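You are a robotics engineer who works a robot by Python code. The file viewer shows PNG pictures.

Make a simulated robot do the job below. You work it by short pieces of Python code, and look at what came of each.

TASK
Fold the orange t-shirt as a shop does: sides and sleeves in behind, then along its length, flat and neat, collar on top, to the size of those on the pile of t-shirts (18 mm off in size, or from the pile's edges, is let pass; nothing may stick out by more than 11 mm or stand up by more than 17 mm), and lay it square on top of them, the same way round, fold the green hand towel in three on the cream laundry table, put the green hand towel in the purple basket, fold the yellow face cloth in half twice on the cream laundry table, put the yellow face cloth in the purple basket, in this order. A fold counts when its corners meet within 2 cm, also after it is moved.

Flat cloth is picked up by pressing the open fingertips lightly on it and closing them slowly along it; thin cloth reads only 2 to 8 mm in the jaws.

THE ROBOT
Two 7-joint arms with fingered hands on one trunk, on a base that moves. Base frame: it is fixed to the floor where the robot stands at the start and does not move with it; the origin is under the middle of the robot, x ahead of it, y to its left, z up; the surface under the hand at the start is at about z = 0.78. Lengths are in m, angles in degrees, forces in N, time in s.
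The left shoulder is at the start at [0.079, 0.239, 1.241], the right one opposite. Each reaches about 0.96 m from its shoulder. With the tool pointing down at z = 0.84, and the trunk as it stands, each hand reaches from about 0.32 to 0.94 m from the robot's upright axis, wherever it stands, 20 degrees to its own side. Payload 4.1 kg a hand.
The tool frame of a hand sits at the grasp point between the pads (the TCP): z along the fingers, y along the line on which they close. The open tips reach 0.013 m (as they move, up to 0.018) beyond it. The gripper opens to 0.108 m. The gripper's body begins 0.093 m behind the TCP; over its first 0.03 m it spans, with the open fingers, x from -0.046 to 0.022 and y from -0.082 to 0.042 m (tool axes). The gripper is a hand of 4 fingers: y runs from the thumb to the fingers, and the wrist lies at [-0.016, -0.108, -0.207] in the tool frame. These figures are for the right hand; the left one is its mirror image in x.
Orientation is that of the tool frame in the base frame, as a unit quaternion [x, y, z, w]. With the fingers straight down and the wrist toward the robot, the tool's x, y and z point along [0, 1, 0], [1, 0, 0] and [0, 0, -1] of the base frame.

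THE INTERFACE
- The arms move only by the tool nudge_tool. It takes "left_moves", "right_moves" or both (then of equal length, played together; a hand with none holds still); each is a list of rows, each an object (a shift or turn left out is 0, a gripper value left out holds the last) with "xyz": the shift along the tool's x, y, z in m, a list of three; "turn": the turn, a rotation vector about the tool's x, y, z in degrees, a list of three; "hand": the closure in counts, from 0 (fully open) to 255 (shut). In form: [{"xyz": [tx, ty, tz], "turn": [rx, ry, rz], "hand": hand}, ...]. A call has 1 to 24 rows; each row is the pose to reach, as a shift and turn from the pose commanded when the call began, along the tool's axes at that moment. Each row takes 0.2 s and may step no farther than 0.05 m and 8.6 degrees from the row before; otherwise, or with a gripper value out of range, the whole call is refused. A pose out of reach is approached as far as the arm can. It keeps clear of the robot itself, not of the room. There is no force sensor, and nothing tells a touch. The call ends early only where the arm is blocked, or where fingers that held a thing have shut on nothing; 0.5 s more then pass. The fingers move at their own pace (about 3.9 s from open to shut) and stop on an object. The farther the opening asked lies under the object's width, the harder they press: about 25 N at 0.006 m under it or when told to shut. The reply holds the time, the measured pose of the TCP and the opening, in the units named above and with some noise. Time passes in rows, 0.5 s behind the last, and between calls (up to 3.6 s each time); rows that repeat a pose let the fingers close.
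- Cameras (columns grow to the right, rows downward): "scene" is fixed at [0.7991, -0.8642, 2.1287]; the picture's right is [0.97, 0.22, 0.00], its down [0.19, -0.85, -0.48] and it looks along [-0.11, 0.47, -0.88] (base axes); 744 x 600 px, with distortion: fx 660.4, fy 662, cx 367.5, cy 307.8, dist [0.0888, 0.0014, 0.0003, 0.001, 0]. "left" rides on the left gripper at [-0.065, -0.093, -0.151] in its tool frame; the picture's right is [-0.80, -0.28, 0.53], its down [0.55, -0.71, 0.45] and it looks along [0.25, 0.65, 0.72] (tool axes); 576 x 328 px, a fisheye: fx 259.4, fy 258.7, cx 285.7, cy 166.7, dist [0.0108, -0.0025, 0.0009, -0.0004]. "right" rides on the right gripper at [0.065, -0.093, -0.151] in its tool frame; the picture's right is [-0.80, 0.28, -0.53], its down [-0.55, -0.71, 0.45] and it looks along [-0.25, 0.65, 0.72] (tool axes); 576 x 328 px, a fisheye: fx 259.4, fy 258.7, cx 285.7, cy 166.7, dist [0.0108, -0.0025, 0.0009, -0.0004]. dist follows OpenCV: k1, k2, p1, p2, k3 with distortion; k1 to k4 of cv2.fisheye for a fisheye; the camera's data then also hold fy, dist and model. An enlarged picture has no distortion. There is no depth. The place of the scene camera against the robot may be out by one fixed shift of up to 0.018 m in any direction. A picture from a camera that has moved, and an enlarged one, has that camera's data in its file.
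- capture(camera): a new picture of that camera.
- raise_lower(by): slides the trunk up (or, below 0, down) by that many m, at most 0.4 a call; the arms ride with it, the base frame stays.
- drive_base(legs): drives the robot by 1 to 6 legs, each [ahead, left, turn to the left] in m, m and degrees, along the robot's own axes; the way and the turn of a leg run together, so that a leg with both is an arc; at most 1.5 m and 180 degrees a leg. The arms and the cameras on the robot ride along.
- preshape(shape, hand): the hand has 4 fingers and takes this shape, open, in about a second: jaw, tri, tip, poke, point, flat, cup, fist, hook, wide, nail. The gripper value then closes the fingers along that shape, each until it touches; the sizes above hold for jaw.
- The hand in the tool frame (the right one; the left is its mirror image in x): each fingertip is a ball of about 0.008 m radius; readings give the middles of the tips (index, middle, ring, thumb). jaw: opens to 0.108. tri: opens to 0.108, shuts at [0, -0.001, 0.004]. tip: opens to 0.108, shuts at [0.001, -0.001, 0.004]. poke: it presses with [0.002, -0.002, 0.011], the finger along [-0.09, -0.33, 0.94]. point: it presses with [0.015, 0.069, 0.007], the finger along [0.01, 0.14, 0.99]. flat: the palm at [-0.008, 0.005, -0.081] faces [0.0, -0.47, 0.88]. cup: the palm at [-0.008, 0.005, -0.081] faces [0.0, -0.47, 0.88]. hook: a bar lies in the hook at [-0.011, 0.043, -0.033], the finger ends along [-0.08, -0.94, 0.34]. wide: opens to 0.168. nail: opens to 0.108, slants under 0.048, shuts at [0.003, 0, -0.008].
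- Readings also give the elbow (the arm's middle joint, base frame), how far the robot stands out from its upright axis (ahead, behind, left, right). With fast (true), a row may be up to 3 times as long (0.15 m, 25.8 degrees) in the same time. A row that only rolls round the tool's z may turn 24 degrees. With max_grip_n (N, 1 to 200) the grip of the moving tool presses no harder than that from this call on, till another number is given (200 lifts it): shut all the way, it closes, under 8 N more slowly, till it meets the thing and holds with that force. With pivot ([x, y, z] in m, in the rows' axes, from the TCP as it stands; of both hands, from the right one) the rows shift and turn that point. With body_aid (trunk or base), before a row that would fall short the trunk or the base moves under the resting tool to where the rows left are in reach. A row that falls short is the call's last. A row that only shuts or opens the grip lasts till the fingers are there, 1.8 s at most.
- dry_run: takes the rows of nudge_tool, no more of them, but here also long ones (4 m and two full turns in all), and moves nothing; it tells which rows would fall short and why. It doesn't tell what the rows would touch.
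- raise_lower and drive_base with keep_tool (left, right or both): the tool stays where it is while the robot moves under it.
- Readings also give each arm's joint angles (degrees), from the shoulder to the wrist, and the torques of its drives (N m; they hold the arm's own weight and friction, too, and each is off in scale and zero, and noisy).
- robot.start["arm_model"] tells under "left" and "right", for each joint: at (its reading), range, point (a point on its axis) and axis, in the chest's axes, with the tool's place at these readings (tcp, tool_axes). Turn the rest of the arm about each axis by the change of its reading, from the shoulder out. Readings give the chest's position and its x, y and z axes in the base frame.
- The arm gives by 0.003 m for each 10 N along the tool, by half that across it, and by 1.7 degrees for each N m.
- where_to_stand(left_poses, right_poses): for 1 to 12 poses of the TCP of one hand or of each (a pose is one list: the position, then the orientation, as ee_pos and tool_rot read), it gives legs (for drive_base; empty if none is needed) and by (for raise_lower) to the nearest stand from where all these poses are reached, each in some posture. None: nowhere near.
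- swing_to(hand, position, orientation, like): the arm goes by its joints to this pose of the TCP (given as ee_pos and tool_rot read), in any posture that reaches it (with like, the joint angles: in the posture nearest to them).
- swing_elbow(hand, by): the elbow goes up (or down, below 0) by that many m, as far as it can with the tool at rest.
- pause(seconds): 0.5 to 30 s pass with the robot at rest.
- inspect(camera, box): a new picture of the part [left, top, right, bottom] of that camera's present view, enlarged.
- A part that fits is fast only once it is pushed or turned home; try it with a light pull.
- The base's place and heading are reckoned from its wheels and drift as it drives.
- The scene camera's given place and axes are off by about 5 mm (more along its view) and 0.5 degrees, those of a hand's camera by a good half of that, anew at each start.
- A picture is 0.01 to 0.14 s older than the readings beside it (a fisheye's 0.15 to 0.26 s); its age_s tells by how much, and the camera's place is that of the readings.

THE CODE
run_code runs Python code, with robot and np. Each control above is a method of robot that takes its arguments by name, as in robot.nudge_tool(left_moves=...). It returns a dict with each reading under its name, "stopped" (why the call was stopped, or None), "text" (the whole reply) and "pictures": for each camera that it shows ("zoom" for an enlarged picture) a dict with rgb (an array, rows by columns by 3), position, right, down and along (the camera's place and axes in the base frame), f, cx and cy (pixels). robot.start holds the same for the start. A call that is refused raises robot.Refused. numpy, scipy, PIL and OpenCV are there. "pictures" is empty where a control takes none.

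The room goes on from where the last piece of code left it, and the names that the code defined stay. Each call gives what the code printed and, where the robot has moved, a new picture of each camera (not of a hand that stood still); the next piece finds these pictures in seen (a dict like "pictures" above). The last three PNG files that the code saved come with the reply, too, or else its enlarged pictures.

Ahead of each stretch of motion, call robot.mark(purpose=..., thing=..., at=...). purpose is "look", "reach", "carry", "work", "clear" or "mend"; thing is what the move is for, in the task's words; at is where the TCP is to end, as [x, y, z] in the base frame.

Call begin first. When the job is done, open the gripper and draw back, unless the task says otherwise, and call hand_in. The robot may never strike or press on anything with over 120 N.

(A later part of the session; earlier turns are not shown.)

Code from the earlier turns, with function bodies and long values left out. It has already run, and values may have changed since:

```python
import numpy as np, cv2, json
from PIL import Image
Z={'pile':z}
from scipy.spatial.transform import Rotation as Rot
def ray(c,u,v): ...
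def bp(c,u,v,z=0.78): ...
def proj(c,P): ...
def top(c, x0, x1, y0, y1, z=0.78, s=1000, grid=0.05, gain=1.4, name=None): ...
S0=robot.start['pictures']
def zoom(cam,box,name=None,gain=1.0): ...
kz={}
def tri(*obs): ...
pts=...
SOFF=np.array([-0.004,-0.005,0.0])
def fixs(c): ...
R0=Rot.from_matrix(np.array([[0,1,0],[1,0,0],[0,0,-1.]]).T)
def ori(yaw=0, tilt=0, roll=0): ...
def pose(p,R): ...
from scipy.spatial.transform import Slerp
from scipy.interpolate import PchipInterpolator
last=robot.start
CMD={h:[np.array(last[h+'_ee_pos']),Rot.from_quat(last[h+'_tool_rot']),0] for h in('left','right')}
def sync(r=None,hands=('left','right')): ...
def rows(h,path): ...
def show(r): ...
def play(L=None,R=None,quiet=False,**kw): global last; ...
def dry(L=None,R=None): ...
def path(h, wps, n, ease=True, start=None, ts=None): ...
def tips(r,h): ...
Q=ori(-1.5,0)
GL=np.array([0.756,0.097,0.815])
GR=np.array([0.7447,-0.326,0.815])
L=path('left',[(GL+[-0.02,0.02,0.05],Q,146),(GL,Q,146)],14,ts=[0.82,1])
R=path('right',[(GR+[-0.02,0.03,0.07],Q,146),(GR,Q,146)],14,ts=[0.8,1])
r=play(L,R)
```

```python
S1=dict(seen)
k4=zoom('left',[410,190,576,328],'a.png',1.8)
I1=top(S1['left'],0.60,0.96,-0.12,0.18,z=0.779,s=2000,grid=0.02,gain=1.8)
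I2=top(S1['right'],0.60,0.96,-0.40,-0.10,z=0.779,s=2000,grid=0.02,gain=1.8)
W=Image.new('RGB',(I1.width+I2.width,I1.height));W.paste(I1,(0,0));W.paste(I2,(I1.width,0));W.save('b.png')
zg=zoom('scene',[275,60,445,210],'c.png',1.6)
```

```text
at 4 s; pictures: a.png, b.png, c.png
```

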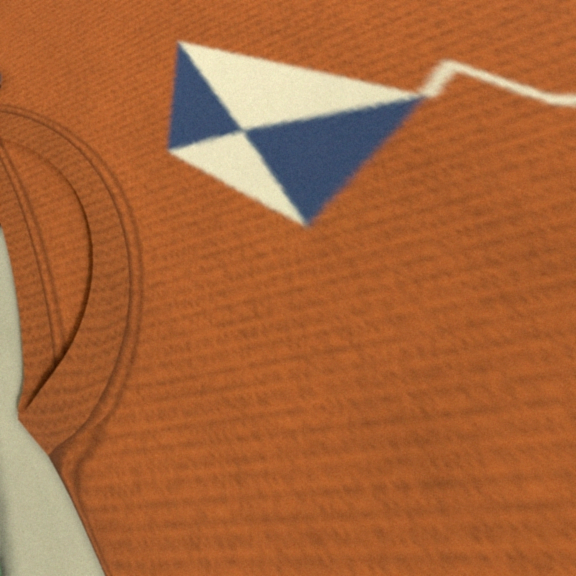

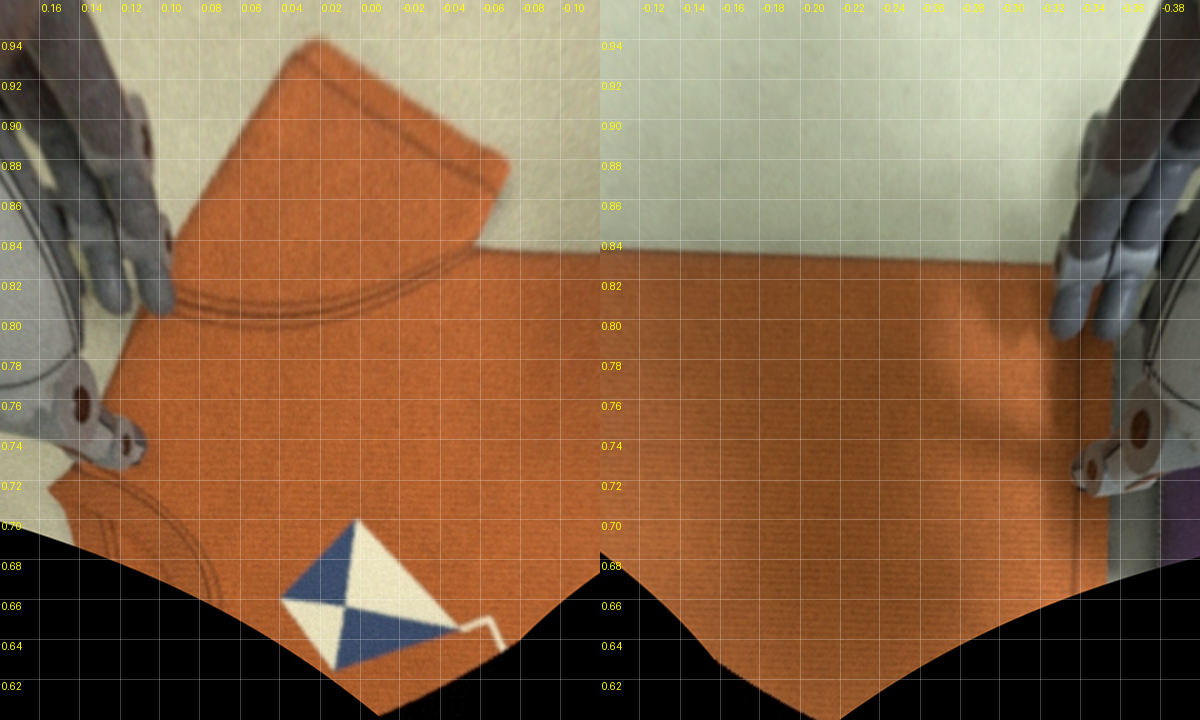

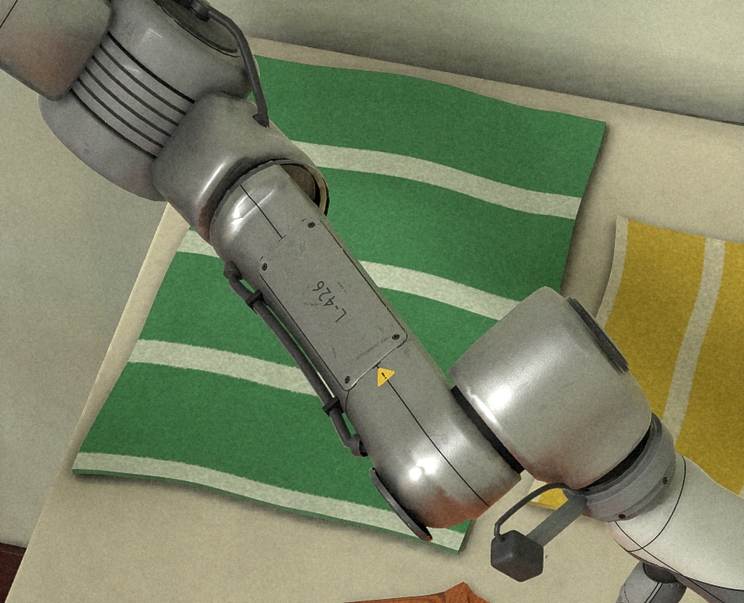

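```python
for n,p in dict(c=(245,130),top=(168,149),bot=(425,96),far=(179,41)).items():
    a,b,c=pts[n];print(n,tri((kz['right'],*b),(k4,*p)),tri((kz['left'],*c),(k4,*p))[0])
def state(r,hs=('left','right')):
    for h in hs:
        print(' ',h,'z',r[h+'_ee_pos'][2],'dz %.1f'%(1000*(r[h+'_ee_pos'][2]-CMD[h][0][2])),'w',r[h+'_grip_width'],'tipz',np.round(tips(r,h)[:,2]-0.008,4),'loc',np.array(r[h+'_fingertips'])[:,1:].ravel(),'tq',r[h+'_joint torques'][:6])
GL[:]=[0.7565,0.098,0.7895];GR[:]=[0.7455,-0.326,0.7905]
r=play(path('left',[(GL,Q,None)],4),path('right',[(GR,Q,None)],4),quiet=True);state(r)
```

```text
c (array([0.6568, 0.0051, 0.7794]), array([0.0015, 0.0015])) [0.657  0.0078 0.7845]
top (array([0.6612, 0.0379, 0.7792]), array([0.0014, 0.0014])) [0.6608 0.039  0.7828]
bot (array([ 0.6458, -0.0522,  0.778 ]), array([0.0018, 0.0018])) [ 0.6452 -0.0472  0.7866]
far (array([ 0.7018, -0.0004,  0.7759]), array([0.0015, 0.0015])) [0.6986 0.0029 0.7874]
  left z 0.7942 dz 4.7 w 0.0458 tipz [0.7829 0.7824 0.7857 0.7825] loc [ 0.0306  0.0034  0.0312  0.0039  0.0314  0.0006 -0.0307  0.0036] tq [20.44, 4.3, 4.27, 3.1, -0.59, 0.0]
  right z 0.7945 dz 4.0 w 0.0454 tipz [0.7821 0.7833 0.7866 0.7834] loc [ 0.0315  0.0045  0.0309  0.0032  0.0312 -0.0001 -0.0309  0.0031] tq [24.69, 11.39, 8.95, 0.6, 0.67, -0.36]
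at 5 s; pictures: scene, right, left
```

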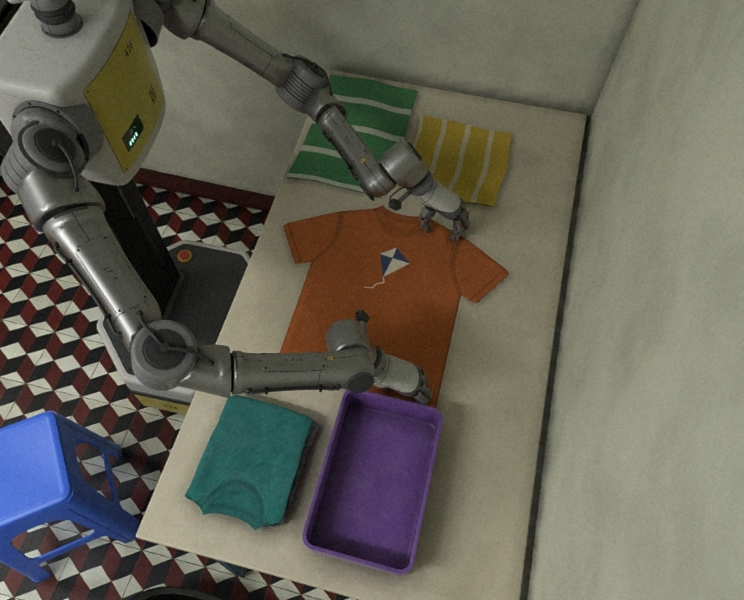

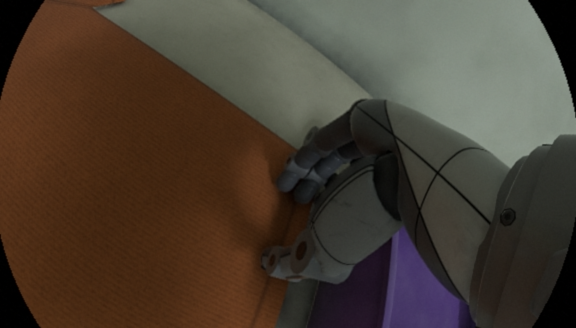

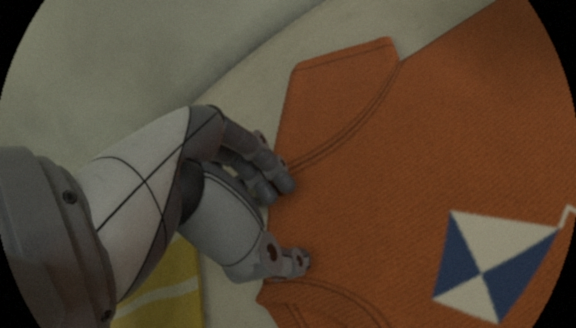

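```python
robot.mark(purpose='work',thing='orange t-shirt',at=[0.7455,-0.326,0.794])
GL[2]=0.7905;GR[2]=0.791
r=play([(GL,Q,255)]*2,[(GR,Q,255)]*2,quiet=True);state(r);print(r['clock'])
zoom('left',[200,130,380,310],'a.png',2.0);zoom('right',[200,130,380,310],'b.png',2.0);
```

```text
left z 0.7943 dz 3.8 w 0.0314 tipz [0.7832 0.7817 0.7858 0.7826] loc [ 0.0236  0.0032  0.0213  0.0047  0.0224  0.0006 -0.024   0.0036] tq [21.38, 4.12, 4.71, 3.98, -0.68, 0.14]
  right z 0.7946 dz 3.6 w 0.0323 tipz [0.7826 0.7831 0.7868 0.784 ] loc [ 0.023   0.004   0.0234  0.0035  0.022  -0.0003 -0.0249  0.0026] tq [24.68, 11.63, 8.77, 0.49, 0.56, -0.35]
6.1
at 6 s; pictures: scene, right, left, a.png, b.png
```

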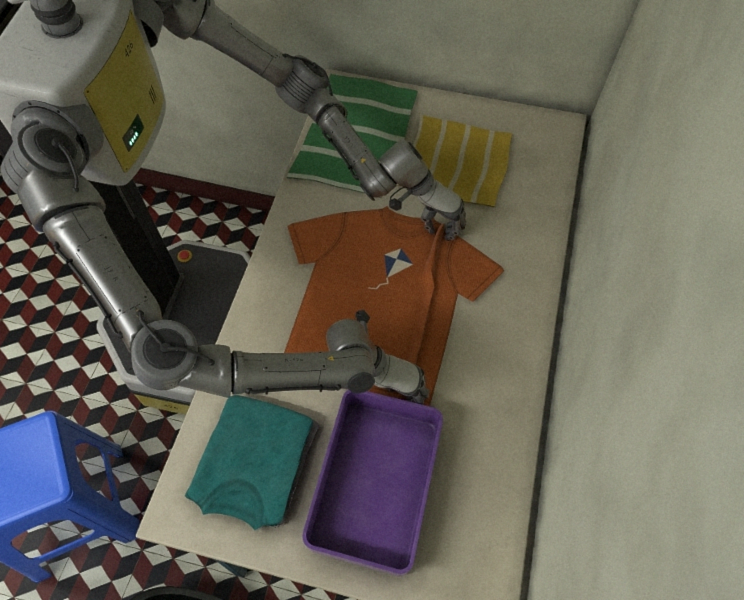

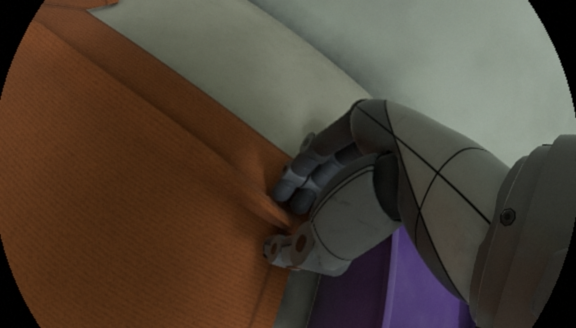

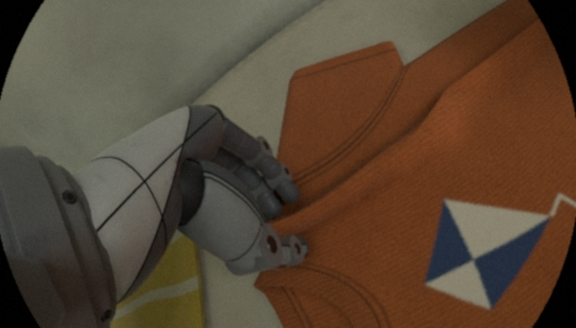

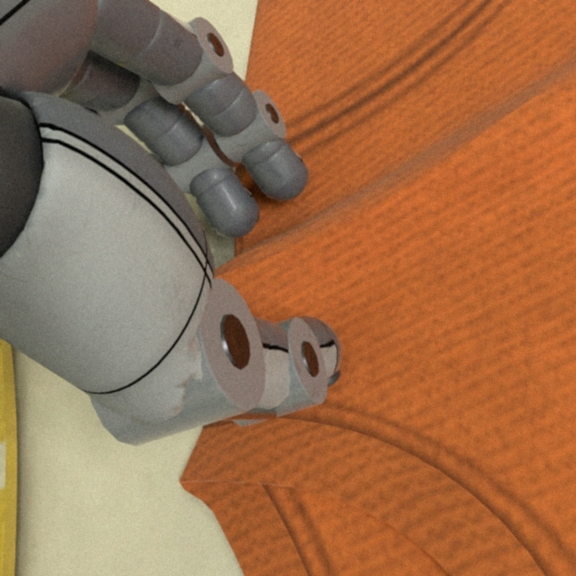

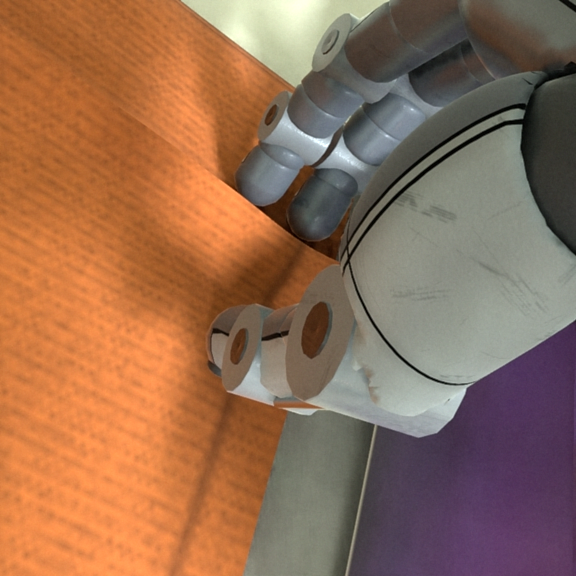

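```python
r=play([(GL,Q,255)]*7,[(GR,Q,255)]*7,quiet=True);state(r);print(r['clock'],r['stopped'])
zoom('left',[200,130,380,310],'a.png',2.0);zoom('right',[200,130,380,310],'b.png',2.0);
```

```text
left z 0.7947 dz 4.2 w 0.0 tipz [0.7822 0.7817 0.7866 0.7821] loc [ 0.0045  0.0045  0.0036  0.005  -0.0005  0.0001 -0.0087  0.0046] tq [20.97, 4.56, 4.51, 3.74, -0.72, 0.31]
  right z 0.7953 dz 4.3 w 0.0 tipz [0.7824 0.7822 0.7872 0.7823] loc [ 0.0043  0.0049  0.0037  0.0051 -0.0001  0.     -0.0081  0.005 ] tq [23.62, 12.07, 8.49, 0.23, 0.36, -0.38]
10.7 None
at 11 s; pictures: scene, right, left, a.png, b.png
```

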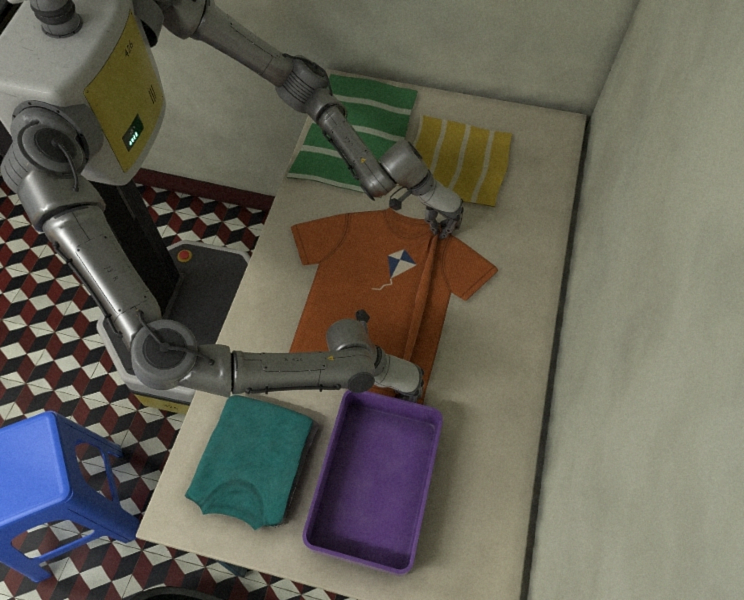

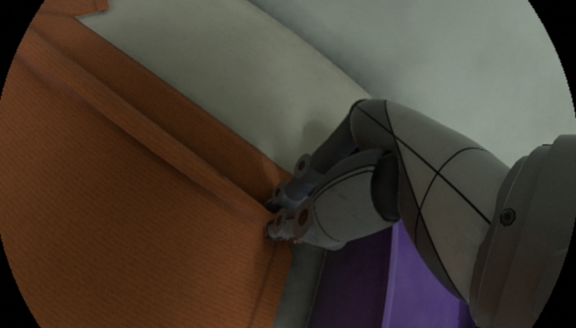

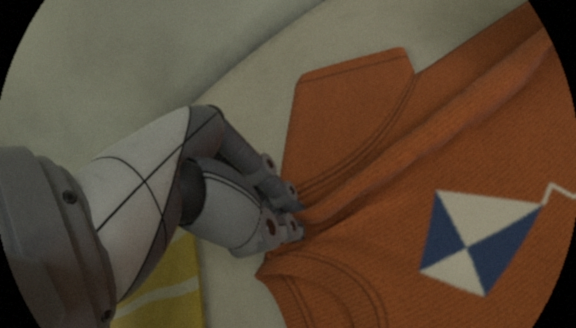

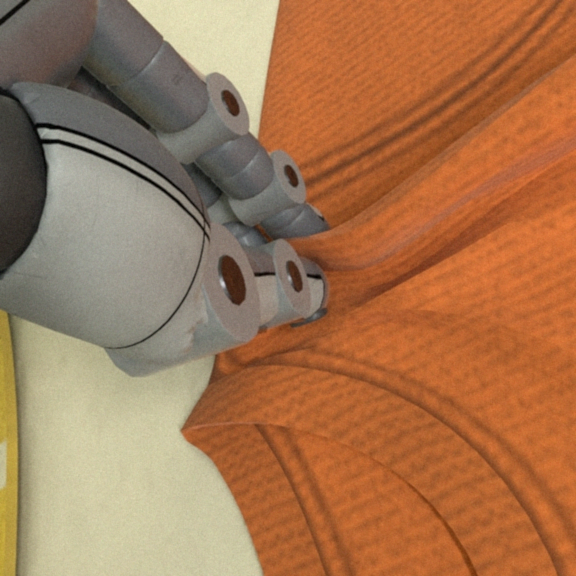

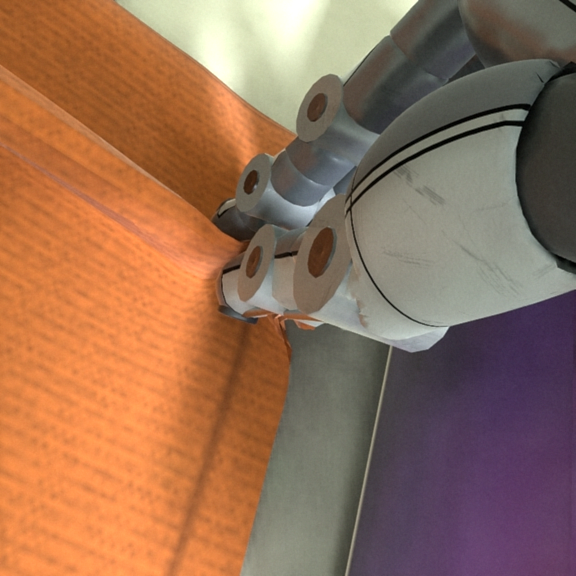

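```python
def rel(G,dx,z,dy=0): return np.array([G[0]+dx,G[1]+dy,z])
Q30=ori(-2,30)
full=lambda G,e:[(rel(G,0.0,0.93),ori(-1.5,8),None),(rel(G,0.10,1.19),Q30,None),(rel(G,-0.10,1.0),Q30,None),(np.array([e,G[1]+0.008,0.80]),Q30,None)]
dry(path('left',full(GL,0.433),40),path('right',full(GR,0.418),40))
robot.mark(purpose='work',thing='orange t-shirt',at=[0.75,-0.326,0.93])
r=play(path('left',full(GL,0)[:1],8),path('right',full(GR,0)[:1],8))
zoom('right',[130,60,400,328],'a.png',2.0);zoom('scene',[280,170,520,420],'b.png',1.6);
```

```text
every row is in reach
left [0.7561, 0.0965, 0.9317] err mm [-0.4 -1.5  1.7] rot [-0.1 -0.1  0.1] w 0.0 elbow [0.378, 0.333, 1.014]
right [0.7442, -0.327, 0.9303] err mm [-1.3 -1.   0.3] rot [-0.1  0.2 -0. ] w 0.0 elbow [0.335, -0.525, 1.187]
t 12.8 out [0.8, 0.29, 0.41, 0.6] chest [0.0057, -0.0014, 1.2381]
at 13 s; pictures: scene, right, left, a.png, b.png
```

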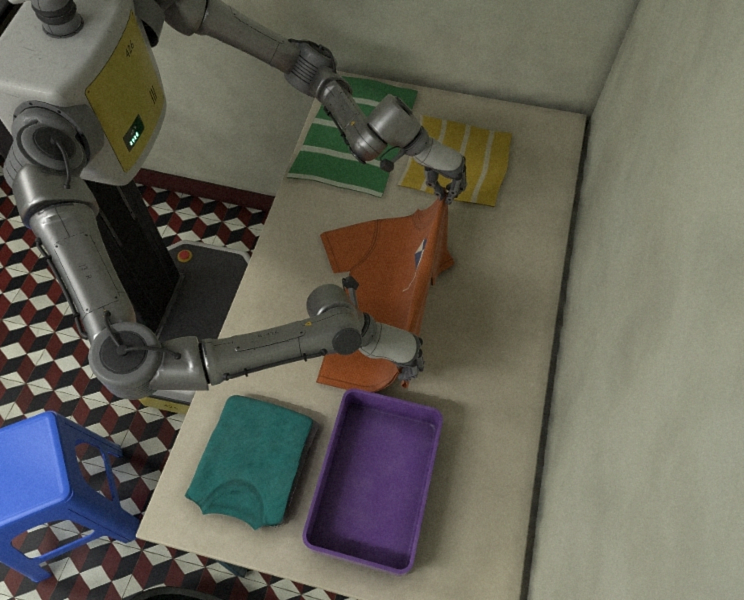

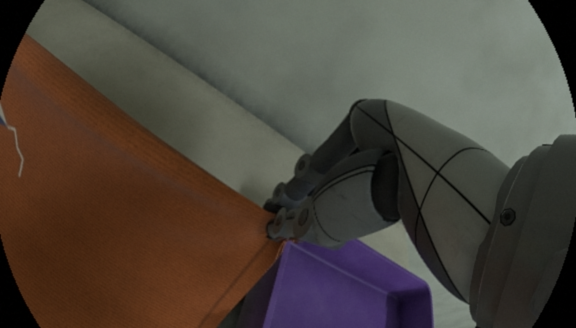

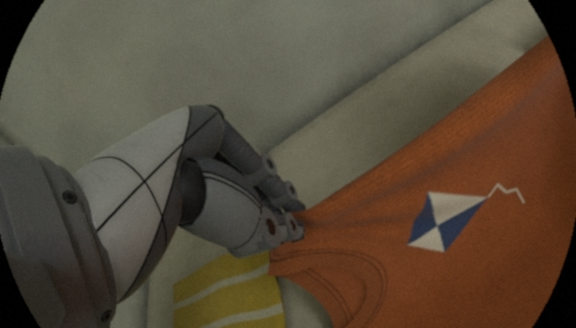

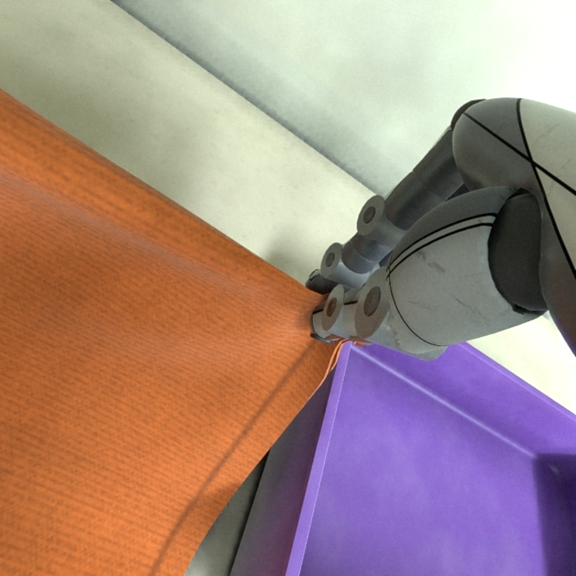

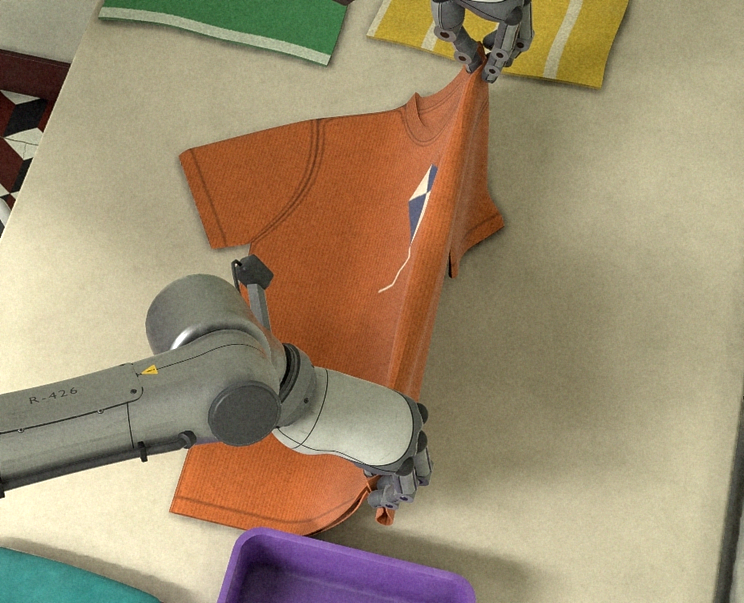

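```python
robot.mark(purpose='work',thing='orange t-shirt',at=[0.85,-0.32,1.19])
r=play(path('left',[(rel(GL,0.10,1.19,0.006),Q30,None)],14),path('right',[(rel(GR,0.10,1.19,0.004),Q30,None)],14))
zoom('scene',[330,100,600,420],'b.png',1.6);
```

```text
left [0.8548, 0.1032, 1.1916] err mm [-1.7 -0.8  1.6] rot [0.1 0.1 0.2] w 0.0 elbow [0.445, 0.32, 1.133]
right [0.8441, -0.3236, 1.1903] err mm [-1.4 -1.6  0.3] rot [0.1 0.1 0. ] w 0.0 elbow [0.361, -0.507, 1.272]
t 17.3 out [0.88, 0.29, 0.4, 0.58] chest [0.0065, -0.0013, 1.2382]
at 17 s; pictures: scene, right, left, b.png
```

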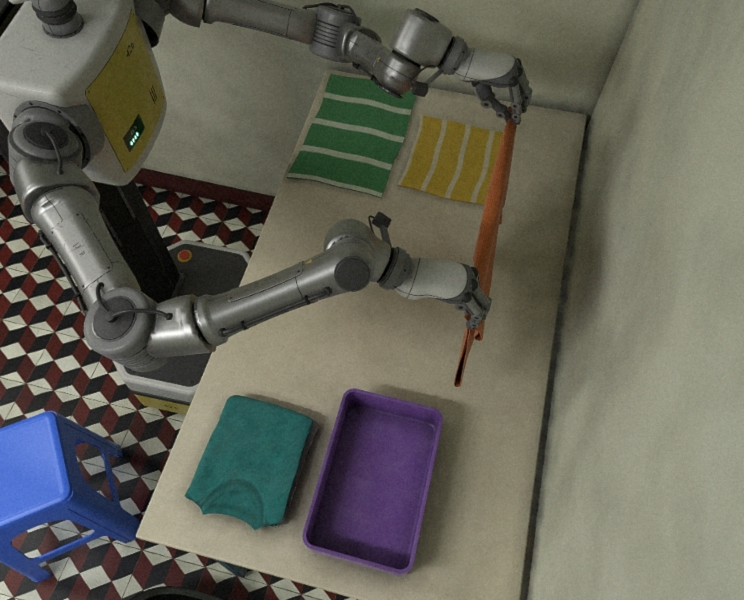

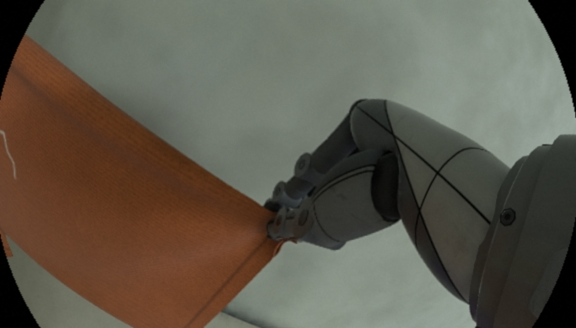

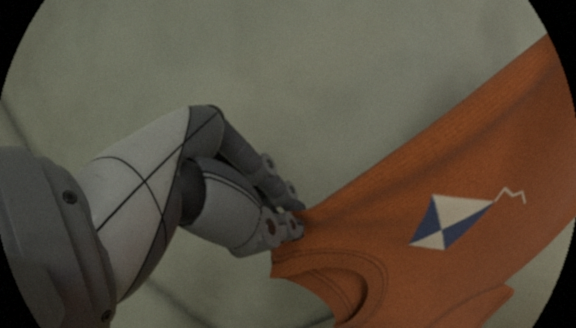

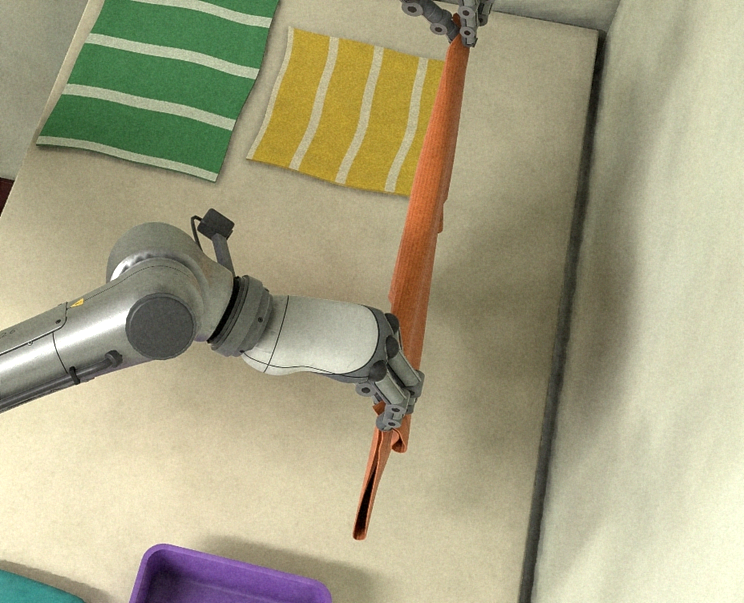

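```python
robot.mark(purpose='work',thing='orange t-shirt',at=[0.445,-0.32,0.815])
yl,yr=GL[1]+0.006,GR[1]+0.004
L=path('left',[(np.array([0.79,yl,1.135]),Q30,None),(np.array([0.60,yl,0.955]),Q30,None),(np.array([0.460,yl,0.82]),Q30,None)],24)
R=path('right',[(np.array([0.778,yr,1.135]),Q30,None),(np.array([0.586,yr,0.955]),Q30,None),(np.array([0.445,yr,0.82]),Q30,None)],24)
r=play(L,R)
def look(x0,x1,y0,y1,z=0.783,s=1500,name='t.png',grid=0.02,gain=1.5,cam='scene'):
    c=S0['scene'];uv=proj(fixs(c),[[x,y,z] for x in(x0,x1) for y in(y0,y1)])
    b=[max(0,uv[:,0].min()-2),max(0,uv[:,1].min()-2),min(744,uv[:,0].max()+2),min(600,uv[:,1].max()+2)]
    zz=fixs(zoom('scene',b));top(zz,x0,x1,y0,y1,z=z,s=s,grid=grid,gain=gain,name=name);return zz
z1=look(0.32,0.86,-0.40,0.20)
```

```text
left [0.4591, 0.1042, 0.821] err mm [-0.9  0.2  1. ] rot [-0.   0.2  0.2] w 0.0 elbow [0.107, 0.42, 0.902]
right [0.4435, -0.3232, 0.8209] err mm [-1.5 -1.2  0.9] rot [-0.   0.1 -0. ] w 0.0 elbow [-0.08, -0.417, 0.931]
t 23.5 out [0.49, 0.29, 0.5, 0.49] chest [0.0016, -0.0007, 1.2386]
at 23 s; pictures: scene, right, left, t.png
```

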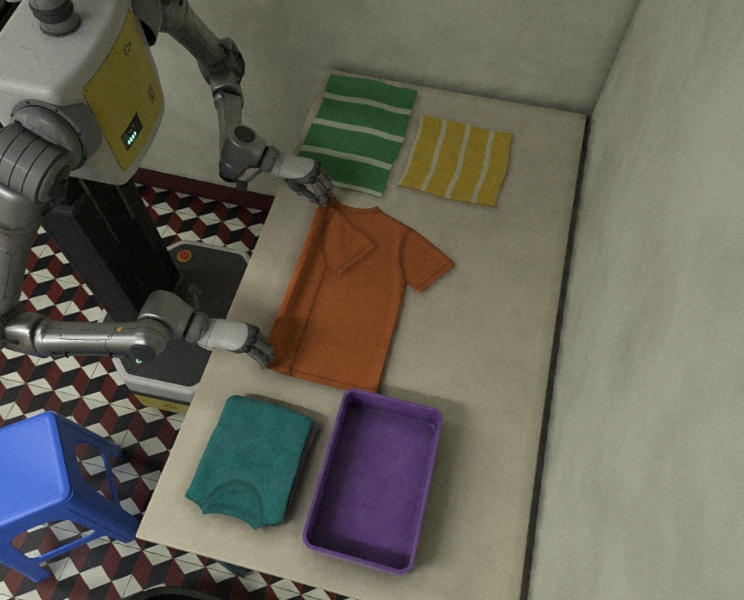

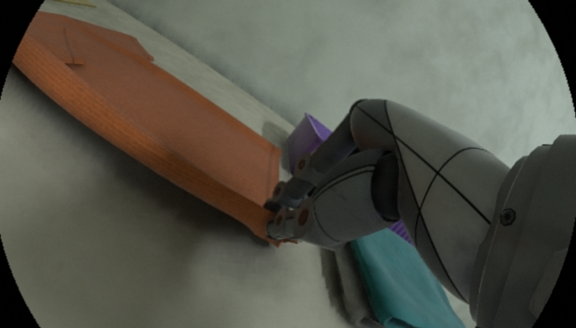

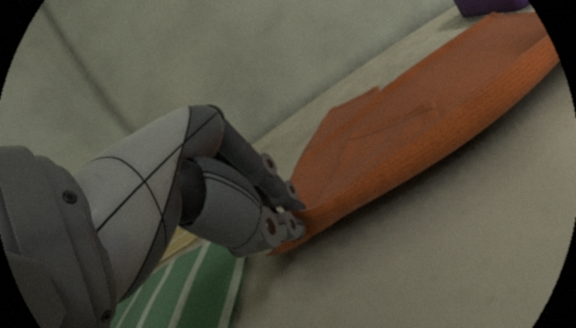

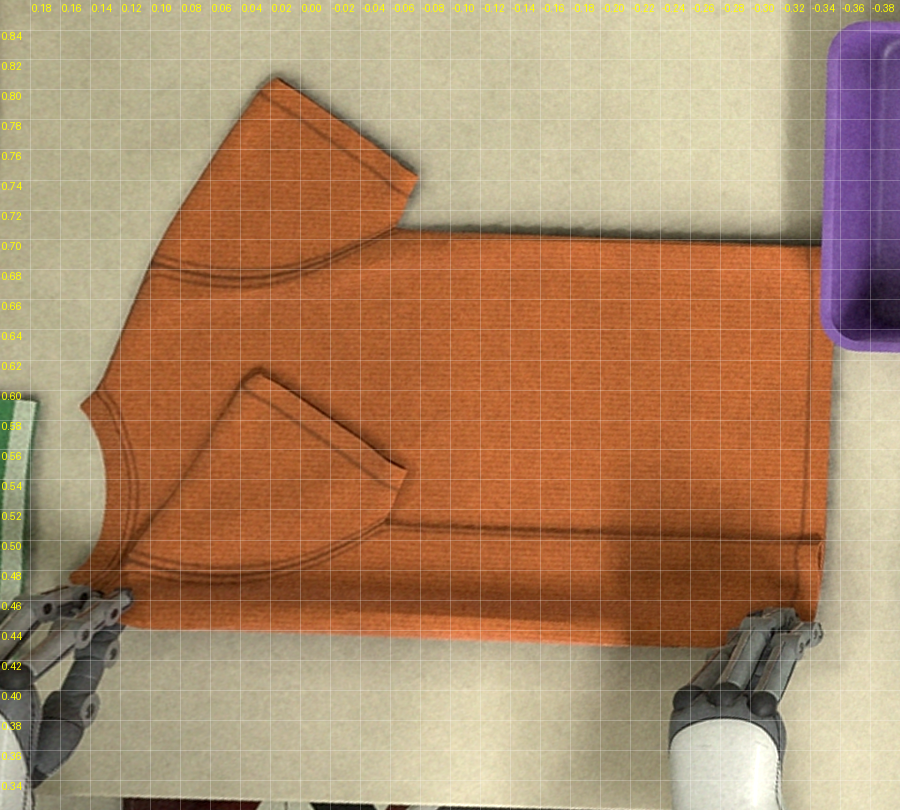

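```python
EL=np.array([0.438,yl,0.7985]);ER=np.array([0.423,yr,0.7985])
robot.mark(purpose='work',thing='orange t-shirt',at=ER.tolist())
r=play(path('left',[(EL,Q30,None)],4),path('right',[(ER,Q30,None)],4),quiet=True);state(r)
robot.mark(purpose='clear',thing='orange t-shirt',at=(ER+[-0.045,0,0.05]).tolist())
def off(E,Qa,g=180,back=np.array([-1,0,0.])):
    return [(E+[0,0,0.001],Qa,g),(E+[0,0,0.002],Qa,g),(E+[0,0,0.004],Qa,g),(E+back*0.002+[0,0,0.006],Qa,g),(E+back*0.006+[0,0,0.008],Qa,g),(E+back*0.016+[0,0,0.010],Qa,g),(E+back*0.030+[0,0,0.015],Qa,g),(E+back*0.040+[0,0,0.03],Qa,g),(E+back*0.042+[0,0,0.05],Qa,g)]
r=play(off(EL,Q30,170),off(ER,Q30,170))
z1=look(0.32,0.86,-0.40,0.20)
```

```text
left z 0.7998 dz 1.3 w 0.0 tipz [0.7898 0.79   0.7915 0.7854] loc [ 0.0062  0.0059  0.0039  0.0043 -0.0005  0.0001 -0.0085  0.0025] tq [5.94, 3.79, 2.41, 7.43, -1.25, 0.12]
  right z 0.7995 dz 1.0 w 0.0 tipz [0.7903 0.7889 0.7915 0.7831] loc [ 0.0054  0.0045  0.0037  0.0051 -0.0001  0.     -0.0081  0.005 ] tq [-1.8, 8.34, 6.1, 7.33, 0.75, -1.29]
left [0.395, 0.1037, 0.8491] err mm [-1.  -0.3  0.6] rot [-0.   0.1 -0. ] w 0.0371 elbow [0.063, 0.422, 0.901]
right [0.3797, -0.3227, 0.8496] err mm [-1.3 -0.7  1.1] rot [-0.   0.3 -0.1] w 0.0342 elbow [-0.144, -0.414, 0.966]
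t 27.8 out [0.44, 0.29, 0.5, 0.49] chest [0.001, -0.0006, 1.238]
at 28 s; pictures: scene, right, left, t.png
```

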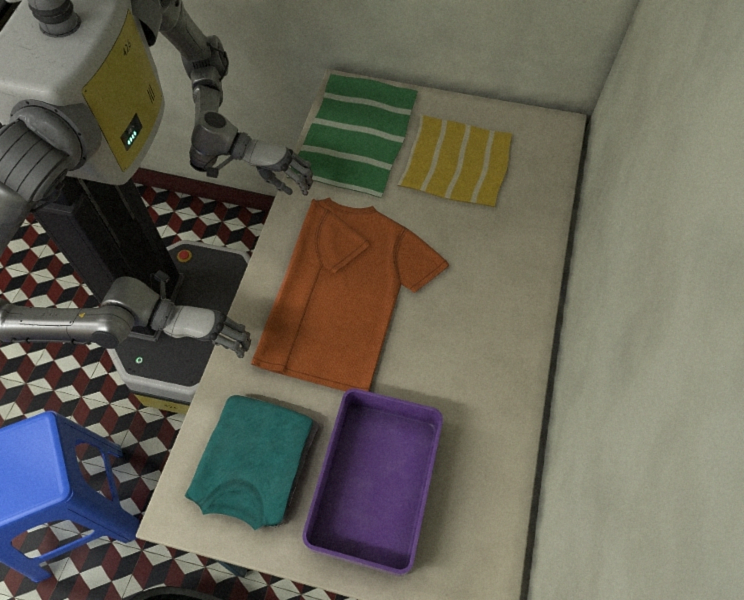

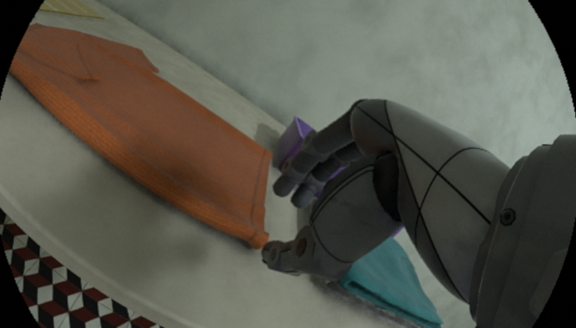

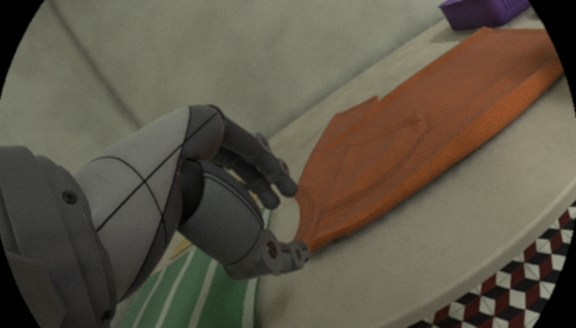

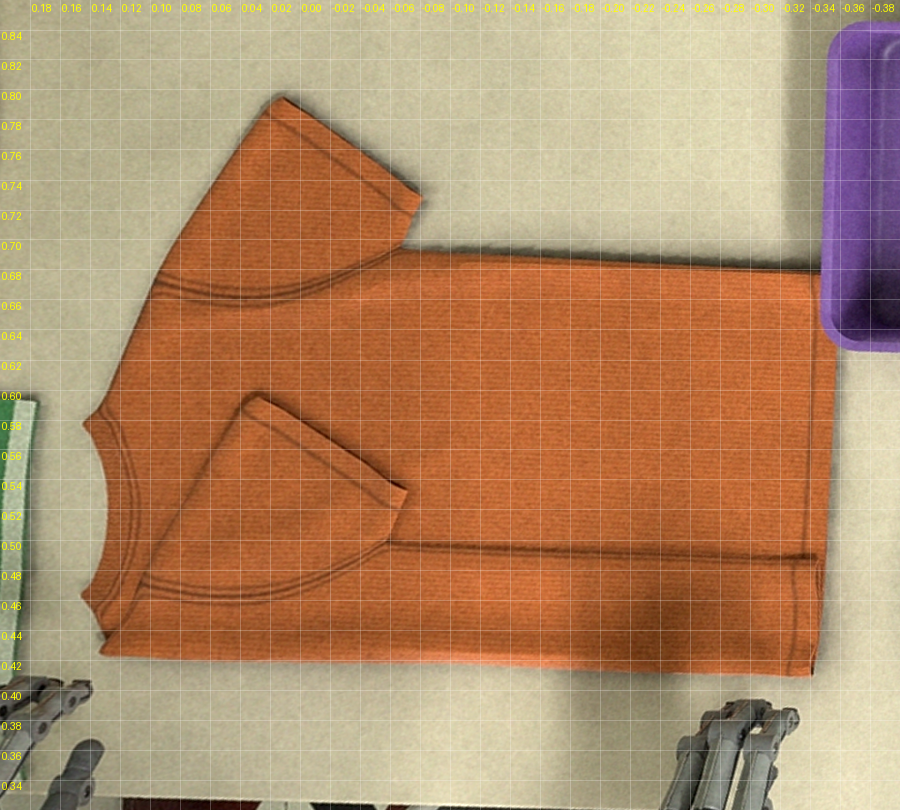

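```python
zp=zoom('right',[320,215,460,328],'a.png',2.2)
zs=fixs(zoom('scene',[178,385,330,537],'b.png',1.7))
zh=zoom('right',[180,130,300,260],'c.png',2.0)
```

```text
at 28 s; pictures: a.png, b.png, c.png
```

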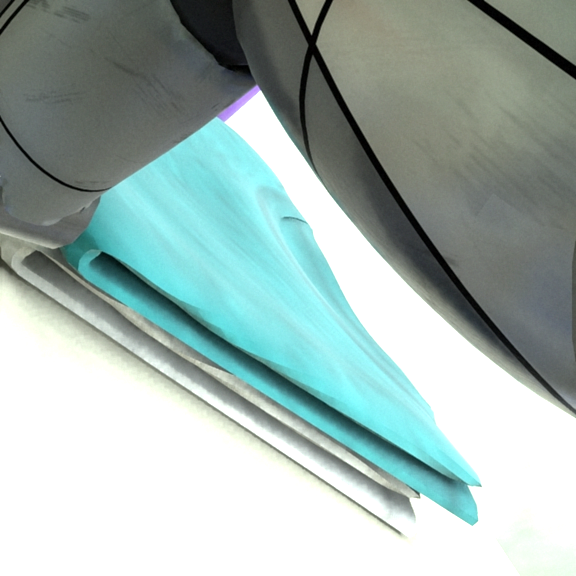

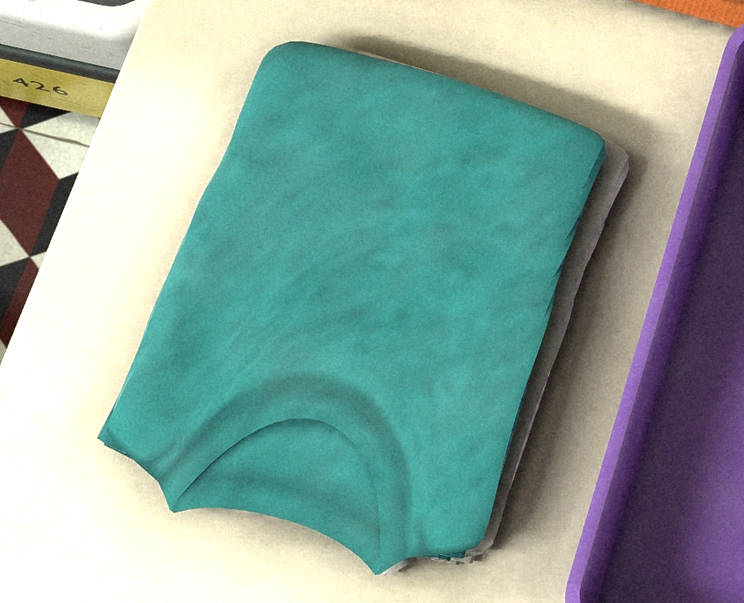

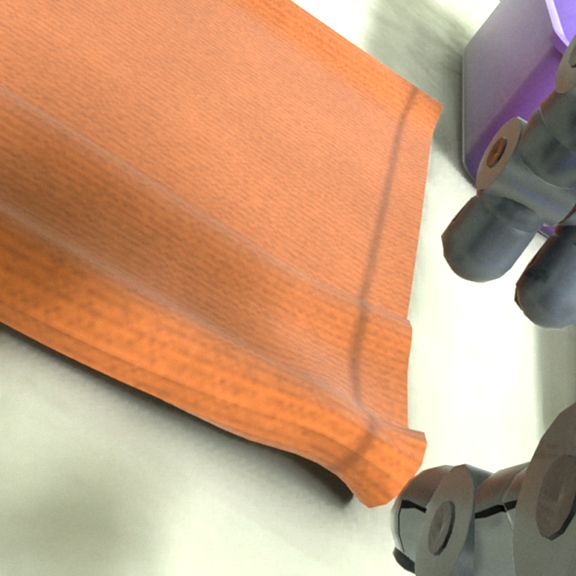

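```python
print('teal top corner',tri((zp,481,486),(zs,98,437)))
print('teal low corner',tri((zp,476,522),(zs,103,446)))
print('grey bottom',bp(zp,408,537,0.78),bp(zp,10,272,0.78))
for z in(0.82,0.83):
    print(z,[bp(zs,*p,z)[:2] for p in [(98,437),(174,512),(377,574),(486,545),(605,143),(440,77),(290,41),(262,62),(175,258),(548,320)]])
print('hem far corner',tri((zh,442,106),(zh,442,106.01))[0] if 0 else bp(zh,442,106,0.783),'flap corner',bp(zh,411,322,0.787))
z2=fixs(zoom('scene',[300,190,460,310],'a.png',1.7))
z3=fixs(zoom('scene',[240,310,400,410],'b.png',1.7))
```

```text
teal top corner (array([ 0.3813, -0.6469,  0.8147]), array([0.0014, 0.0014]))
teal low corner (array([ 0.3779, -0.6498,  0.8025]), array([0.0022, 0.0022]))
grey bottom [ 0.3768 -0.6369  0.78  ] [ 0.408  -0.4287  0.78  ]
0.82 [array([ 0.3816, -0.6483]), array([ 0.4297, -0.6739]), array([ 0.5335, -0.6798]), array([ 0.5803, -0.6554]), array([ 0.5833, -0.449 ]), array([ 0.4902, -0.4334]), array([ 0.4077, -0.4317]), array([ 0.3971, -0.4461]), array([ 0.3881, -0.5555]), array([ 0.5797, -0.5441])]
0.83 [array([ 0.3847, -0.65  ]), array([ 0.4325, -0.6754]), array([ 0.5355, -0.6812]), array([ 0.5819, -0.6571]), array([ 0.585 , -0.4522]), array([ 0.4925, -0.4367]), array([ 0.4106, -0.4351]), array([ 0.4002, -0.4493]), array([ 0.3912, -0.5579]), array([ 0.5813, -0.5466])]
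hem far corner [ 0.7057 -0.3637  0.783 ] flap corner [ 0.4952 -0.3484  0.787 ]
at 28 s; pictures: a.png, b.png
```

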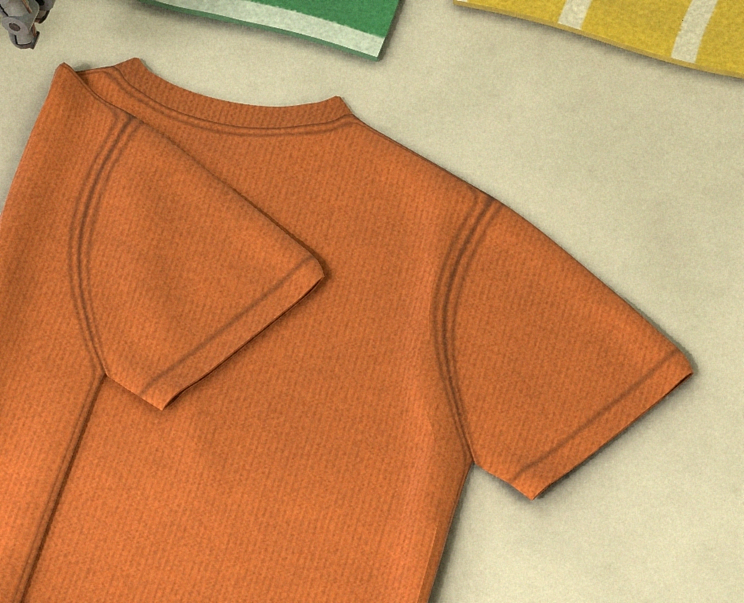

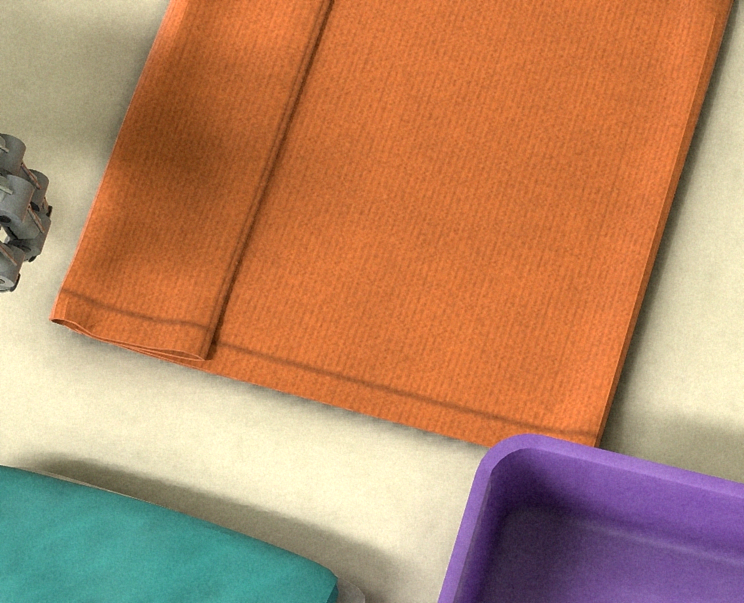

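```python
def cnt(w): return 255*(1-w/0.107)
Q=ori(-2,0)
GL=np.array([0.758,0.011,0.7905]);GR=np.array([0.663,-0.329,0.790])
L=path('left',[(np.array([0.55,0.07,0.875]),ori(-2,18),cnt(0.03)),(GL+[-0.012,0.002,0.04],Q,None),(GL+[0,0,0.012],Q,None),(GL,Q,None)],18,ts=[0.36,0.74,0.88,1])
R=path('right',[(np.array([0.50,-0.322,0.872]),ori(-2,18),cnt(0.027)),(GR+[-0.012,0.002,0.04],Q,None),(GR+[0,0,0.012],Q,None),(GR,Q,None)],18,ts=[0.36,0.74,0.88,1])
dry(L,R)
robot.mark(purpose='reach',thing='orange t-shirt',at=GR.tolist())
r=play(L,R);state(r)
zoom('left',[200,130,380,310],'a.png',2.0);zoom('right',[200,130,380,310],'b.png',2.0);
```

```text
every row is in reach
left [0.7579, 0.0096, 0.7944] err mm [-0.1 -1.4  3.9] rot [ 0.1 -0.2 -0.1] w 0.0298 elbow [0.374, 0.231, 0.992]
right [0.6624, -0.3305, 0.7943] err mm [-0.6 -1.5  4.3] rot [0.  0.  0.2] w 0.0262 elbow [0.264, -0.509, 1.04]
t 31.9 out [0.82, 0.29, 0.31, 0.59] chest [0.0034, -0.0012, 1.2396]
  left z 0.7944 dz 3.9 w 0.0298 tipz [0.7824 0.7821 0.7867 0.7825] loc [ 0.0222  0.0041  0.0222  0.0044  0.0238 -0.0002 -0.0238  0.0038] tq [20.81, 1.59, 3.53, 3.96, -0.48, 0.2]
  right z 0.7943 dz 4.3 w 0.0262 tipz [0.7814 0.7813 0.786  0.783 ] loc [ 0.0213  0.0049  0.0217  0.005   0.0211  0.0003 -0.0218  0.0033] tq [18.22, 12.93, 8.39, 2.14, 0.3, -0.27]
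at 32 s; pictures: scene, right, left, a.png, b.png
```

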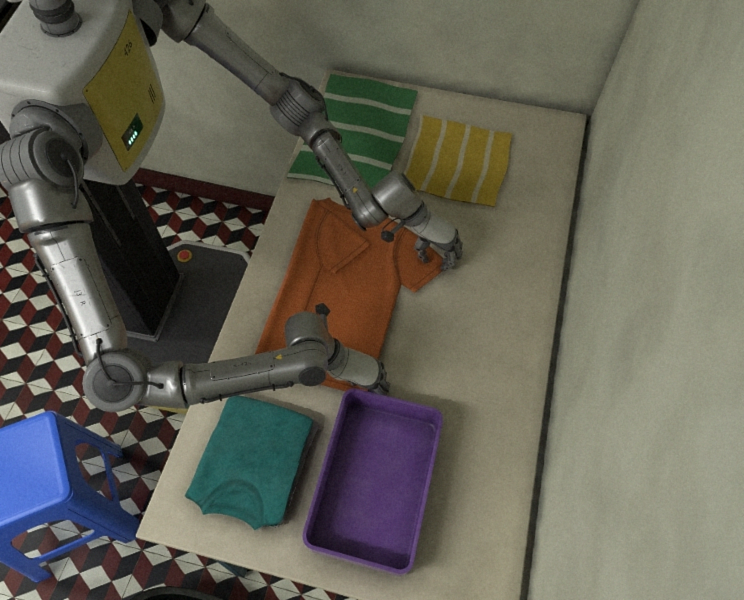

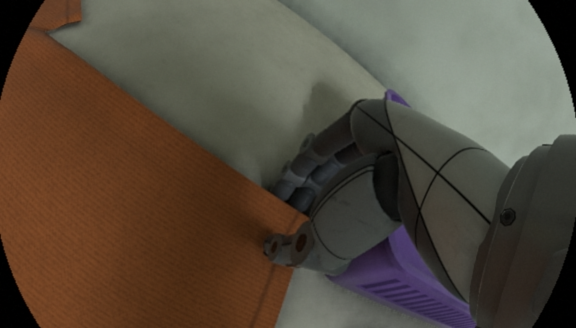

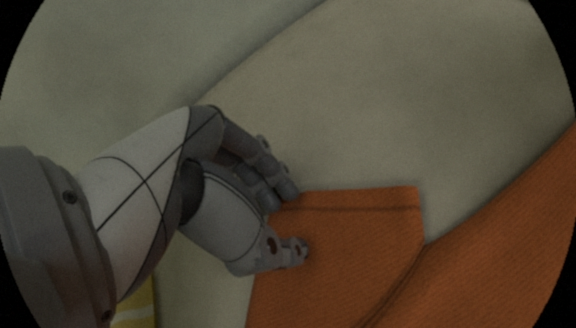

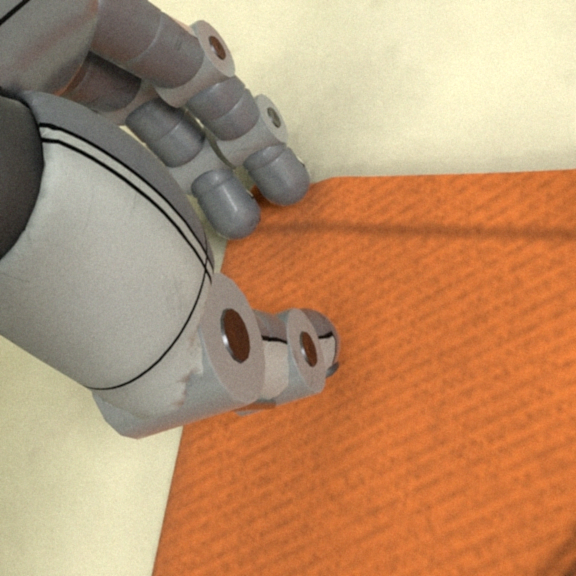

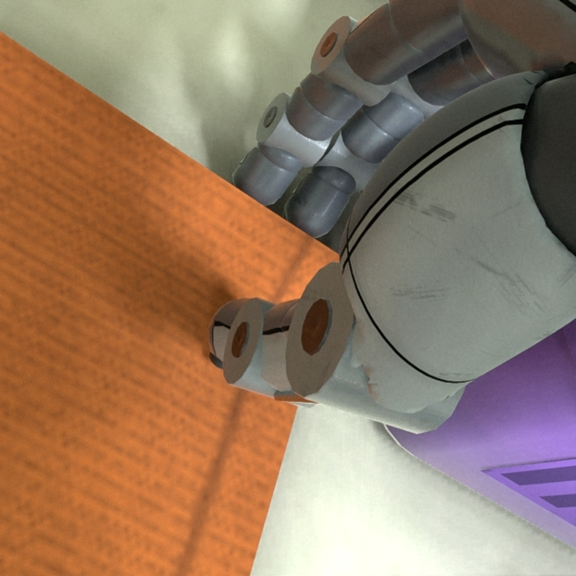

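```python
def closing(h,w0,shift,n=7,hold=3,dz=0.0):
    p,Qh,_=CMD[h];out=[]
    for k in range(1,n+1):
        f=k/n;out.append((p+np.array(shift)*f+[0,0,dz*f],Qh,255 if k>=n-1 else cnt(w0*(1-f))))
    return out+[out[-1]]*hold
robot.mark(purpose='work',thing='orange t-shirt',at=[0.65,-0.329,0.794])
r=play(closing('left',0.03,[-0.014,0,0]),closing('right',0.027,[-0.013,0,0]));state(r)
zoom('left',[200,130,380,310],'a.png',2.0);zoom('right',[200,130,380,310],'b.png',2.0);
```

```text
left [0.7435, 0.0102, 0.7942] err mm [-0.5 -0.8  3.7] rot [ 0.1 -0.2 -0.1] w 0.0042 elbow [0.365, 0.239, 0.982]
right [0.6491, -0.3313, 0.7931] err mm [-0.9 -2.3  3.1] rot [ 0.1 -0.2  0.2] w 0.0022 elbow [0.253, -0.516, 1.04]
t 34.4 out [0.8, 0.29, 0.32, 0.6] chest [0.0038, -0.0016, 1.2393]
  left z 0.7942 dz 3.7 w 0.0042 tipz [0.7822 0.785  0.7862 0.7856] loc [ 0.0122  0.004   0.0027  0.0012  0.0058  0.0001 -0.0014  0.0006] tq [19.51, 2.38, 3.64, 4.29, -0.47, 0.09]
  right z 0.7931 dz 3.1 w 0.0022 tipz [0.7808 0.7819 0.7849 0.7849] loc [ 0.0081  0.0044  0.0073  0.0032  0.0041  0.0002 -0.0032  0.0002] tq [18.31, 12.72, 8.67, 3.25, 0.71, -0.26]
at 35 s; pictures: scene, right, left, a.png, b.png
```

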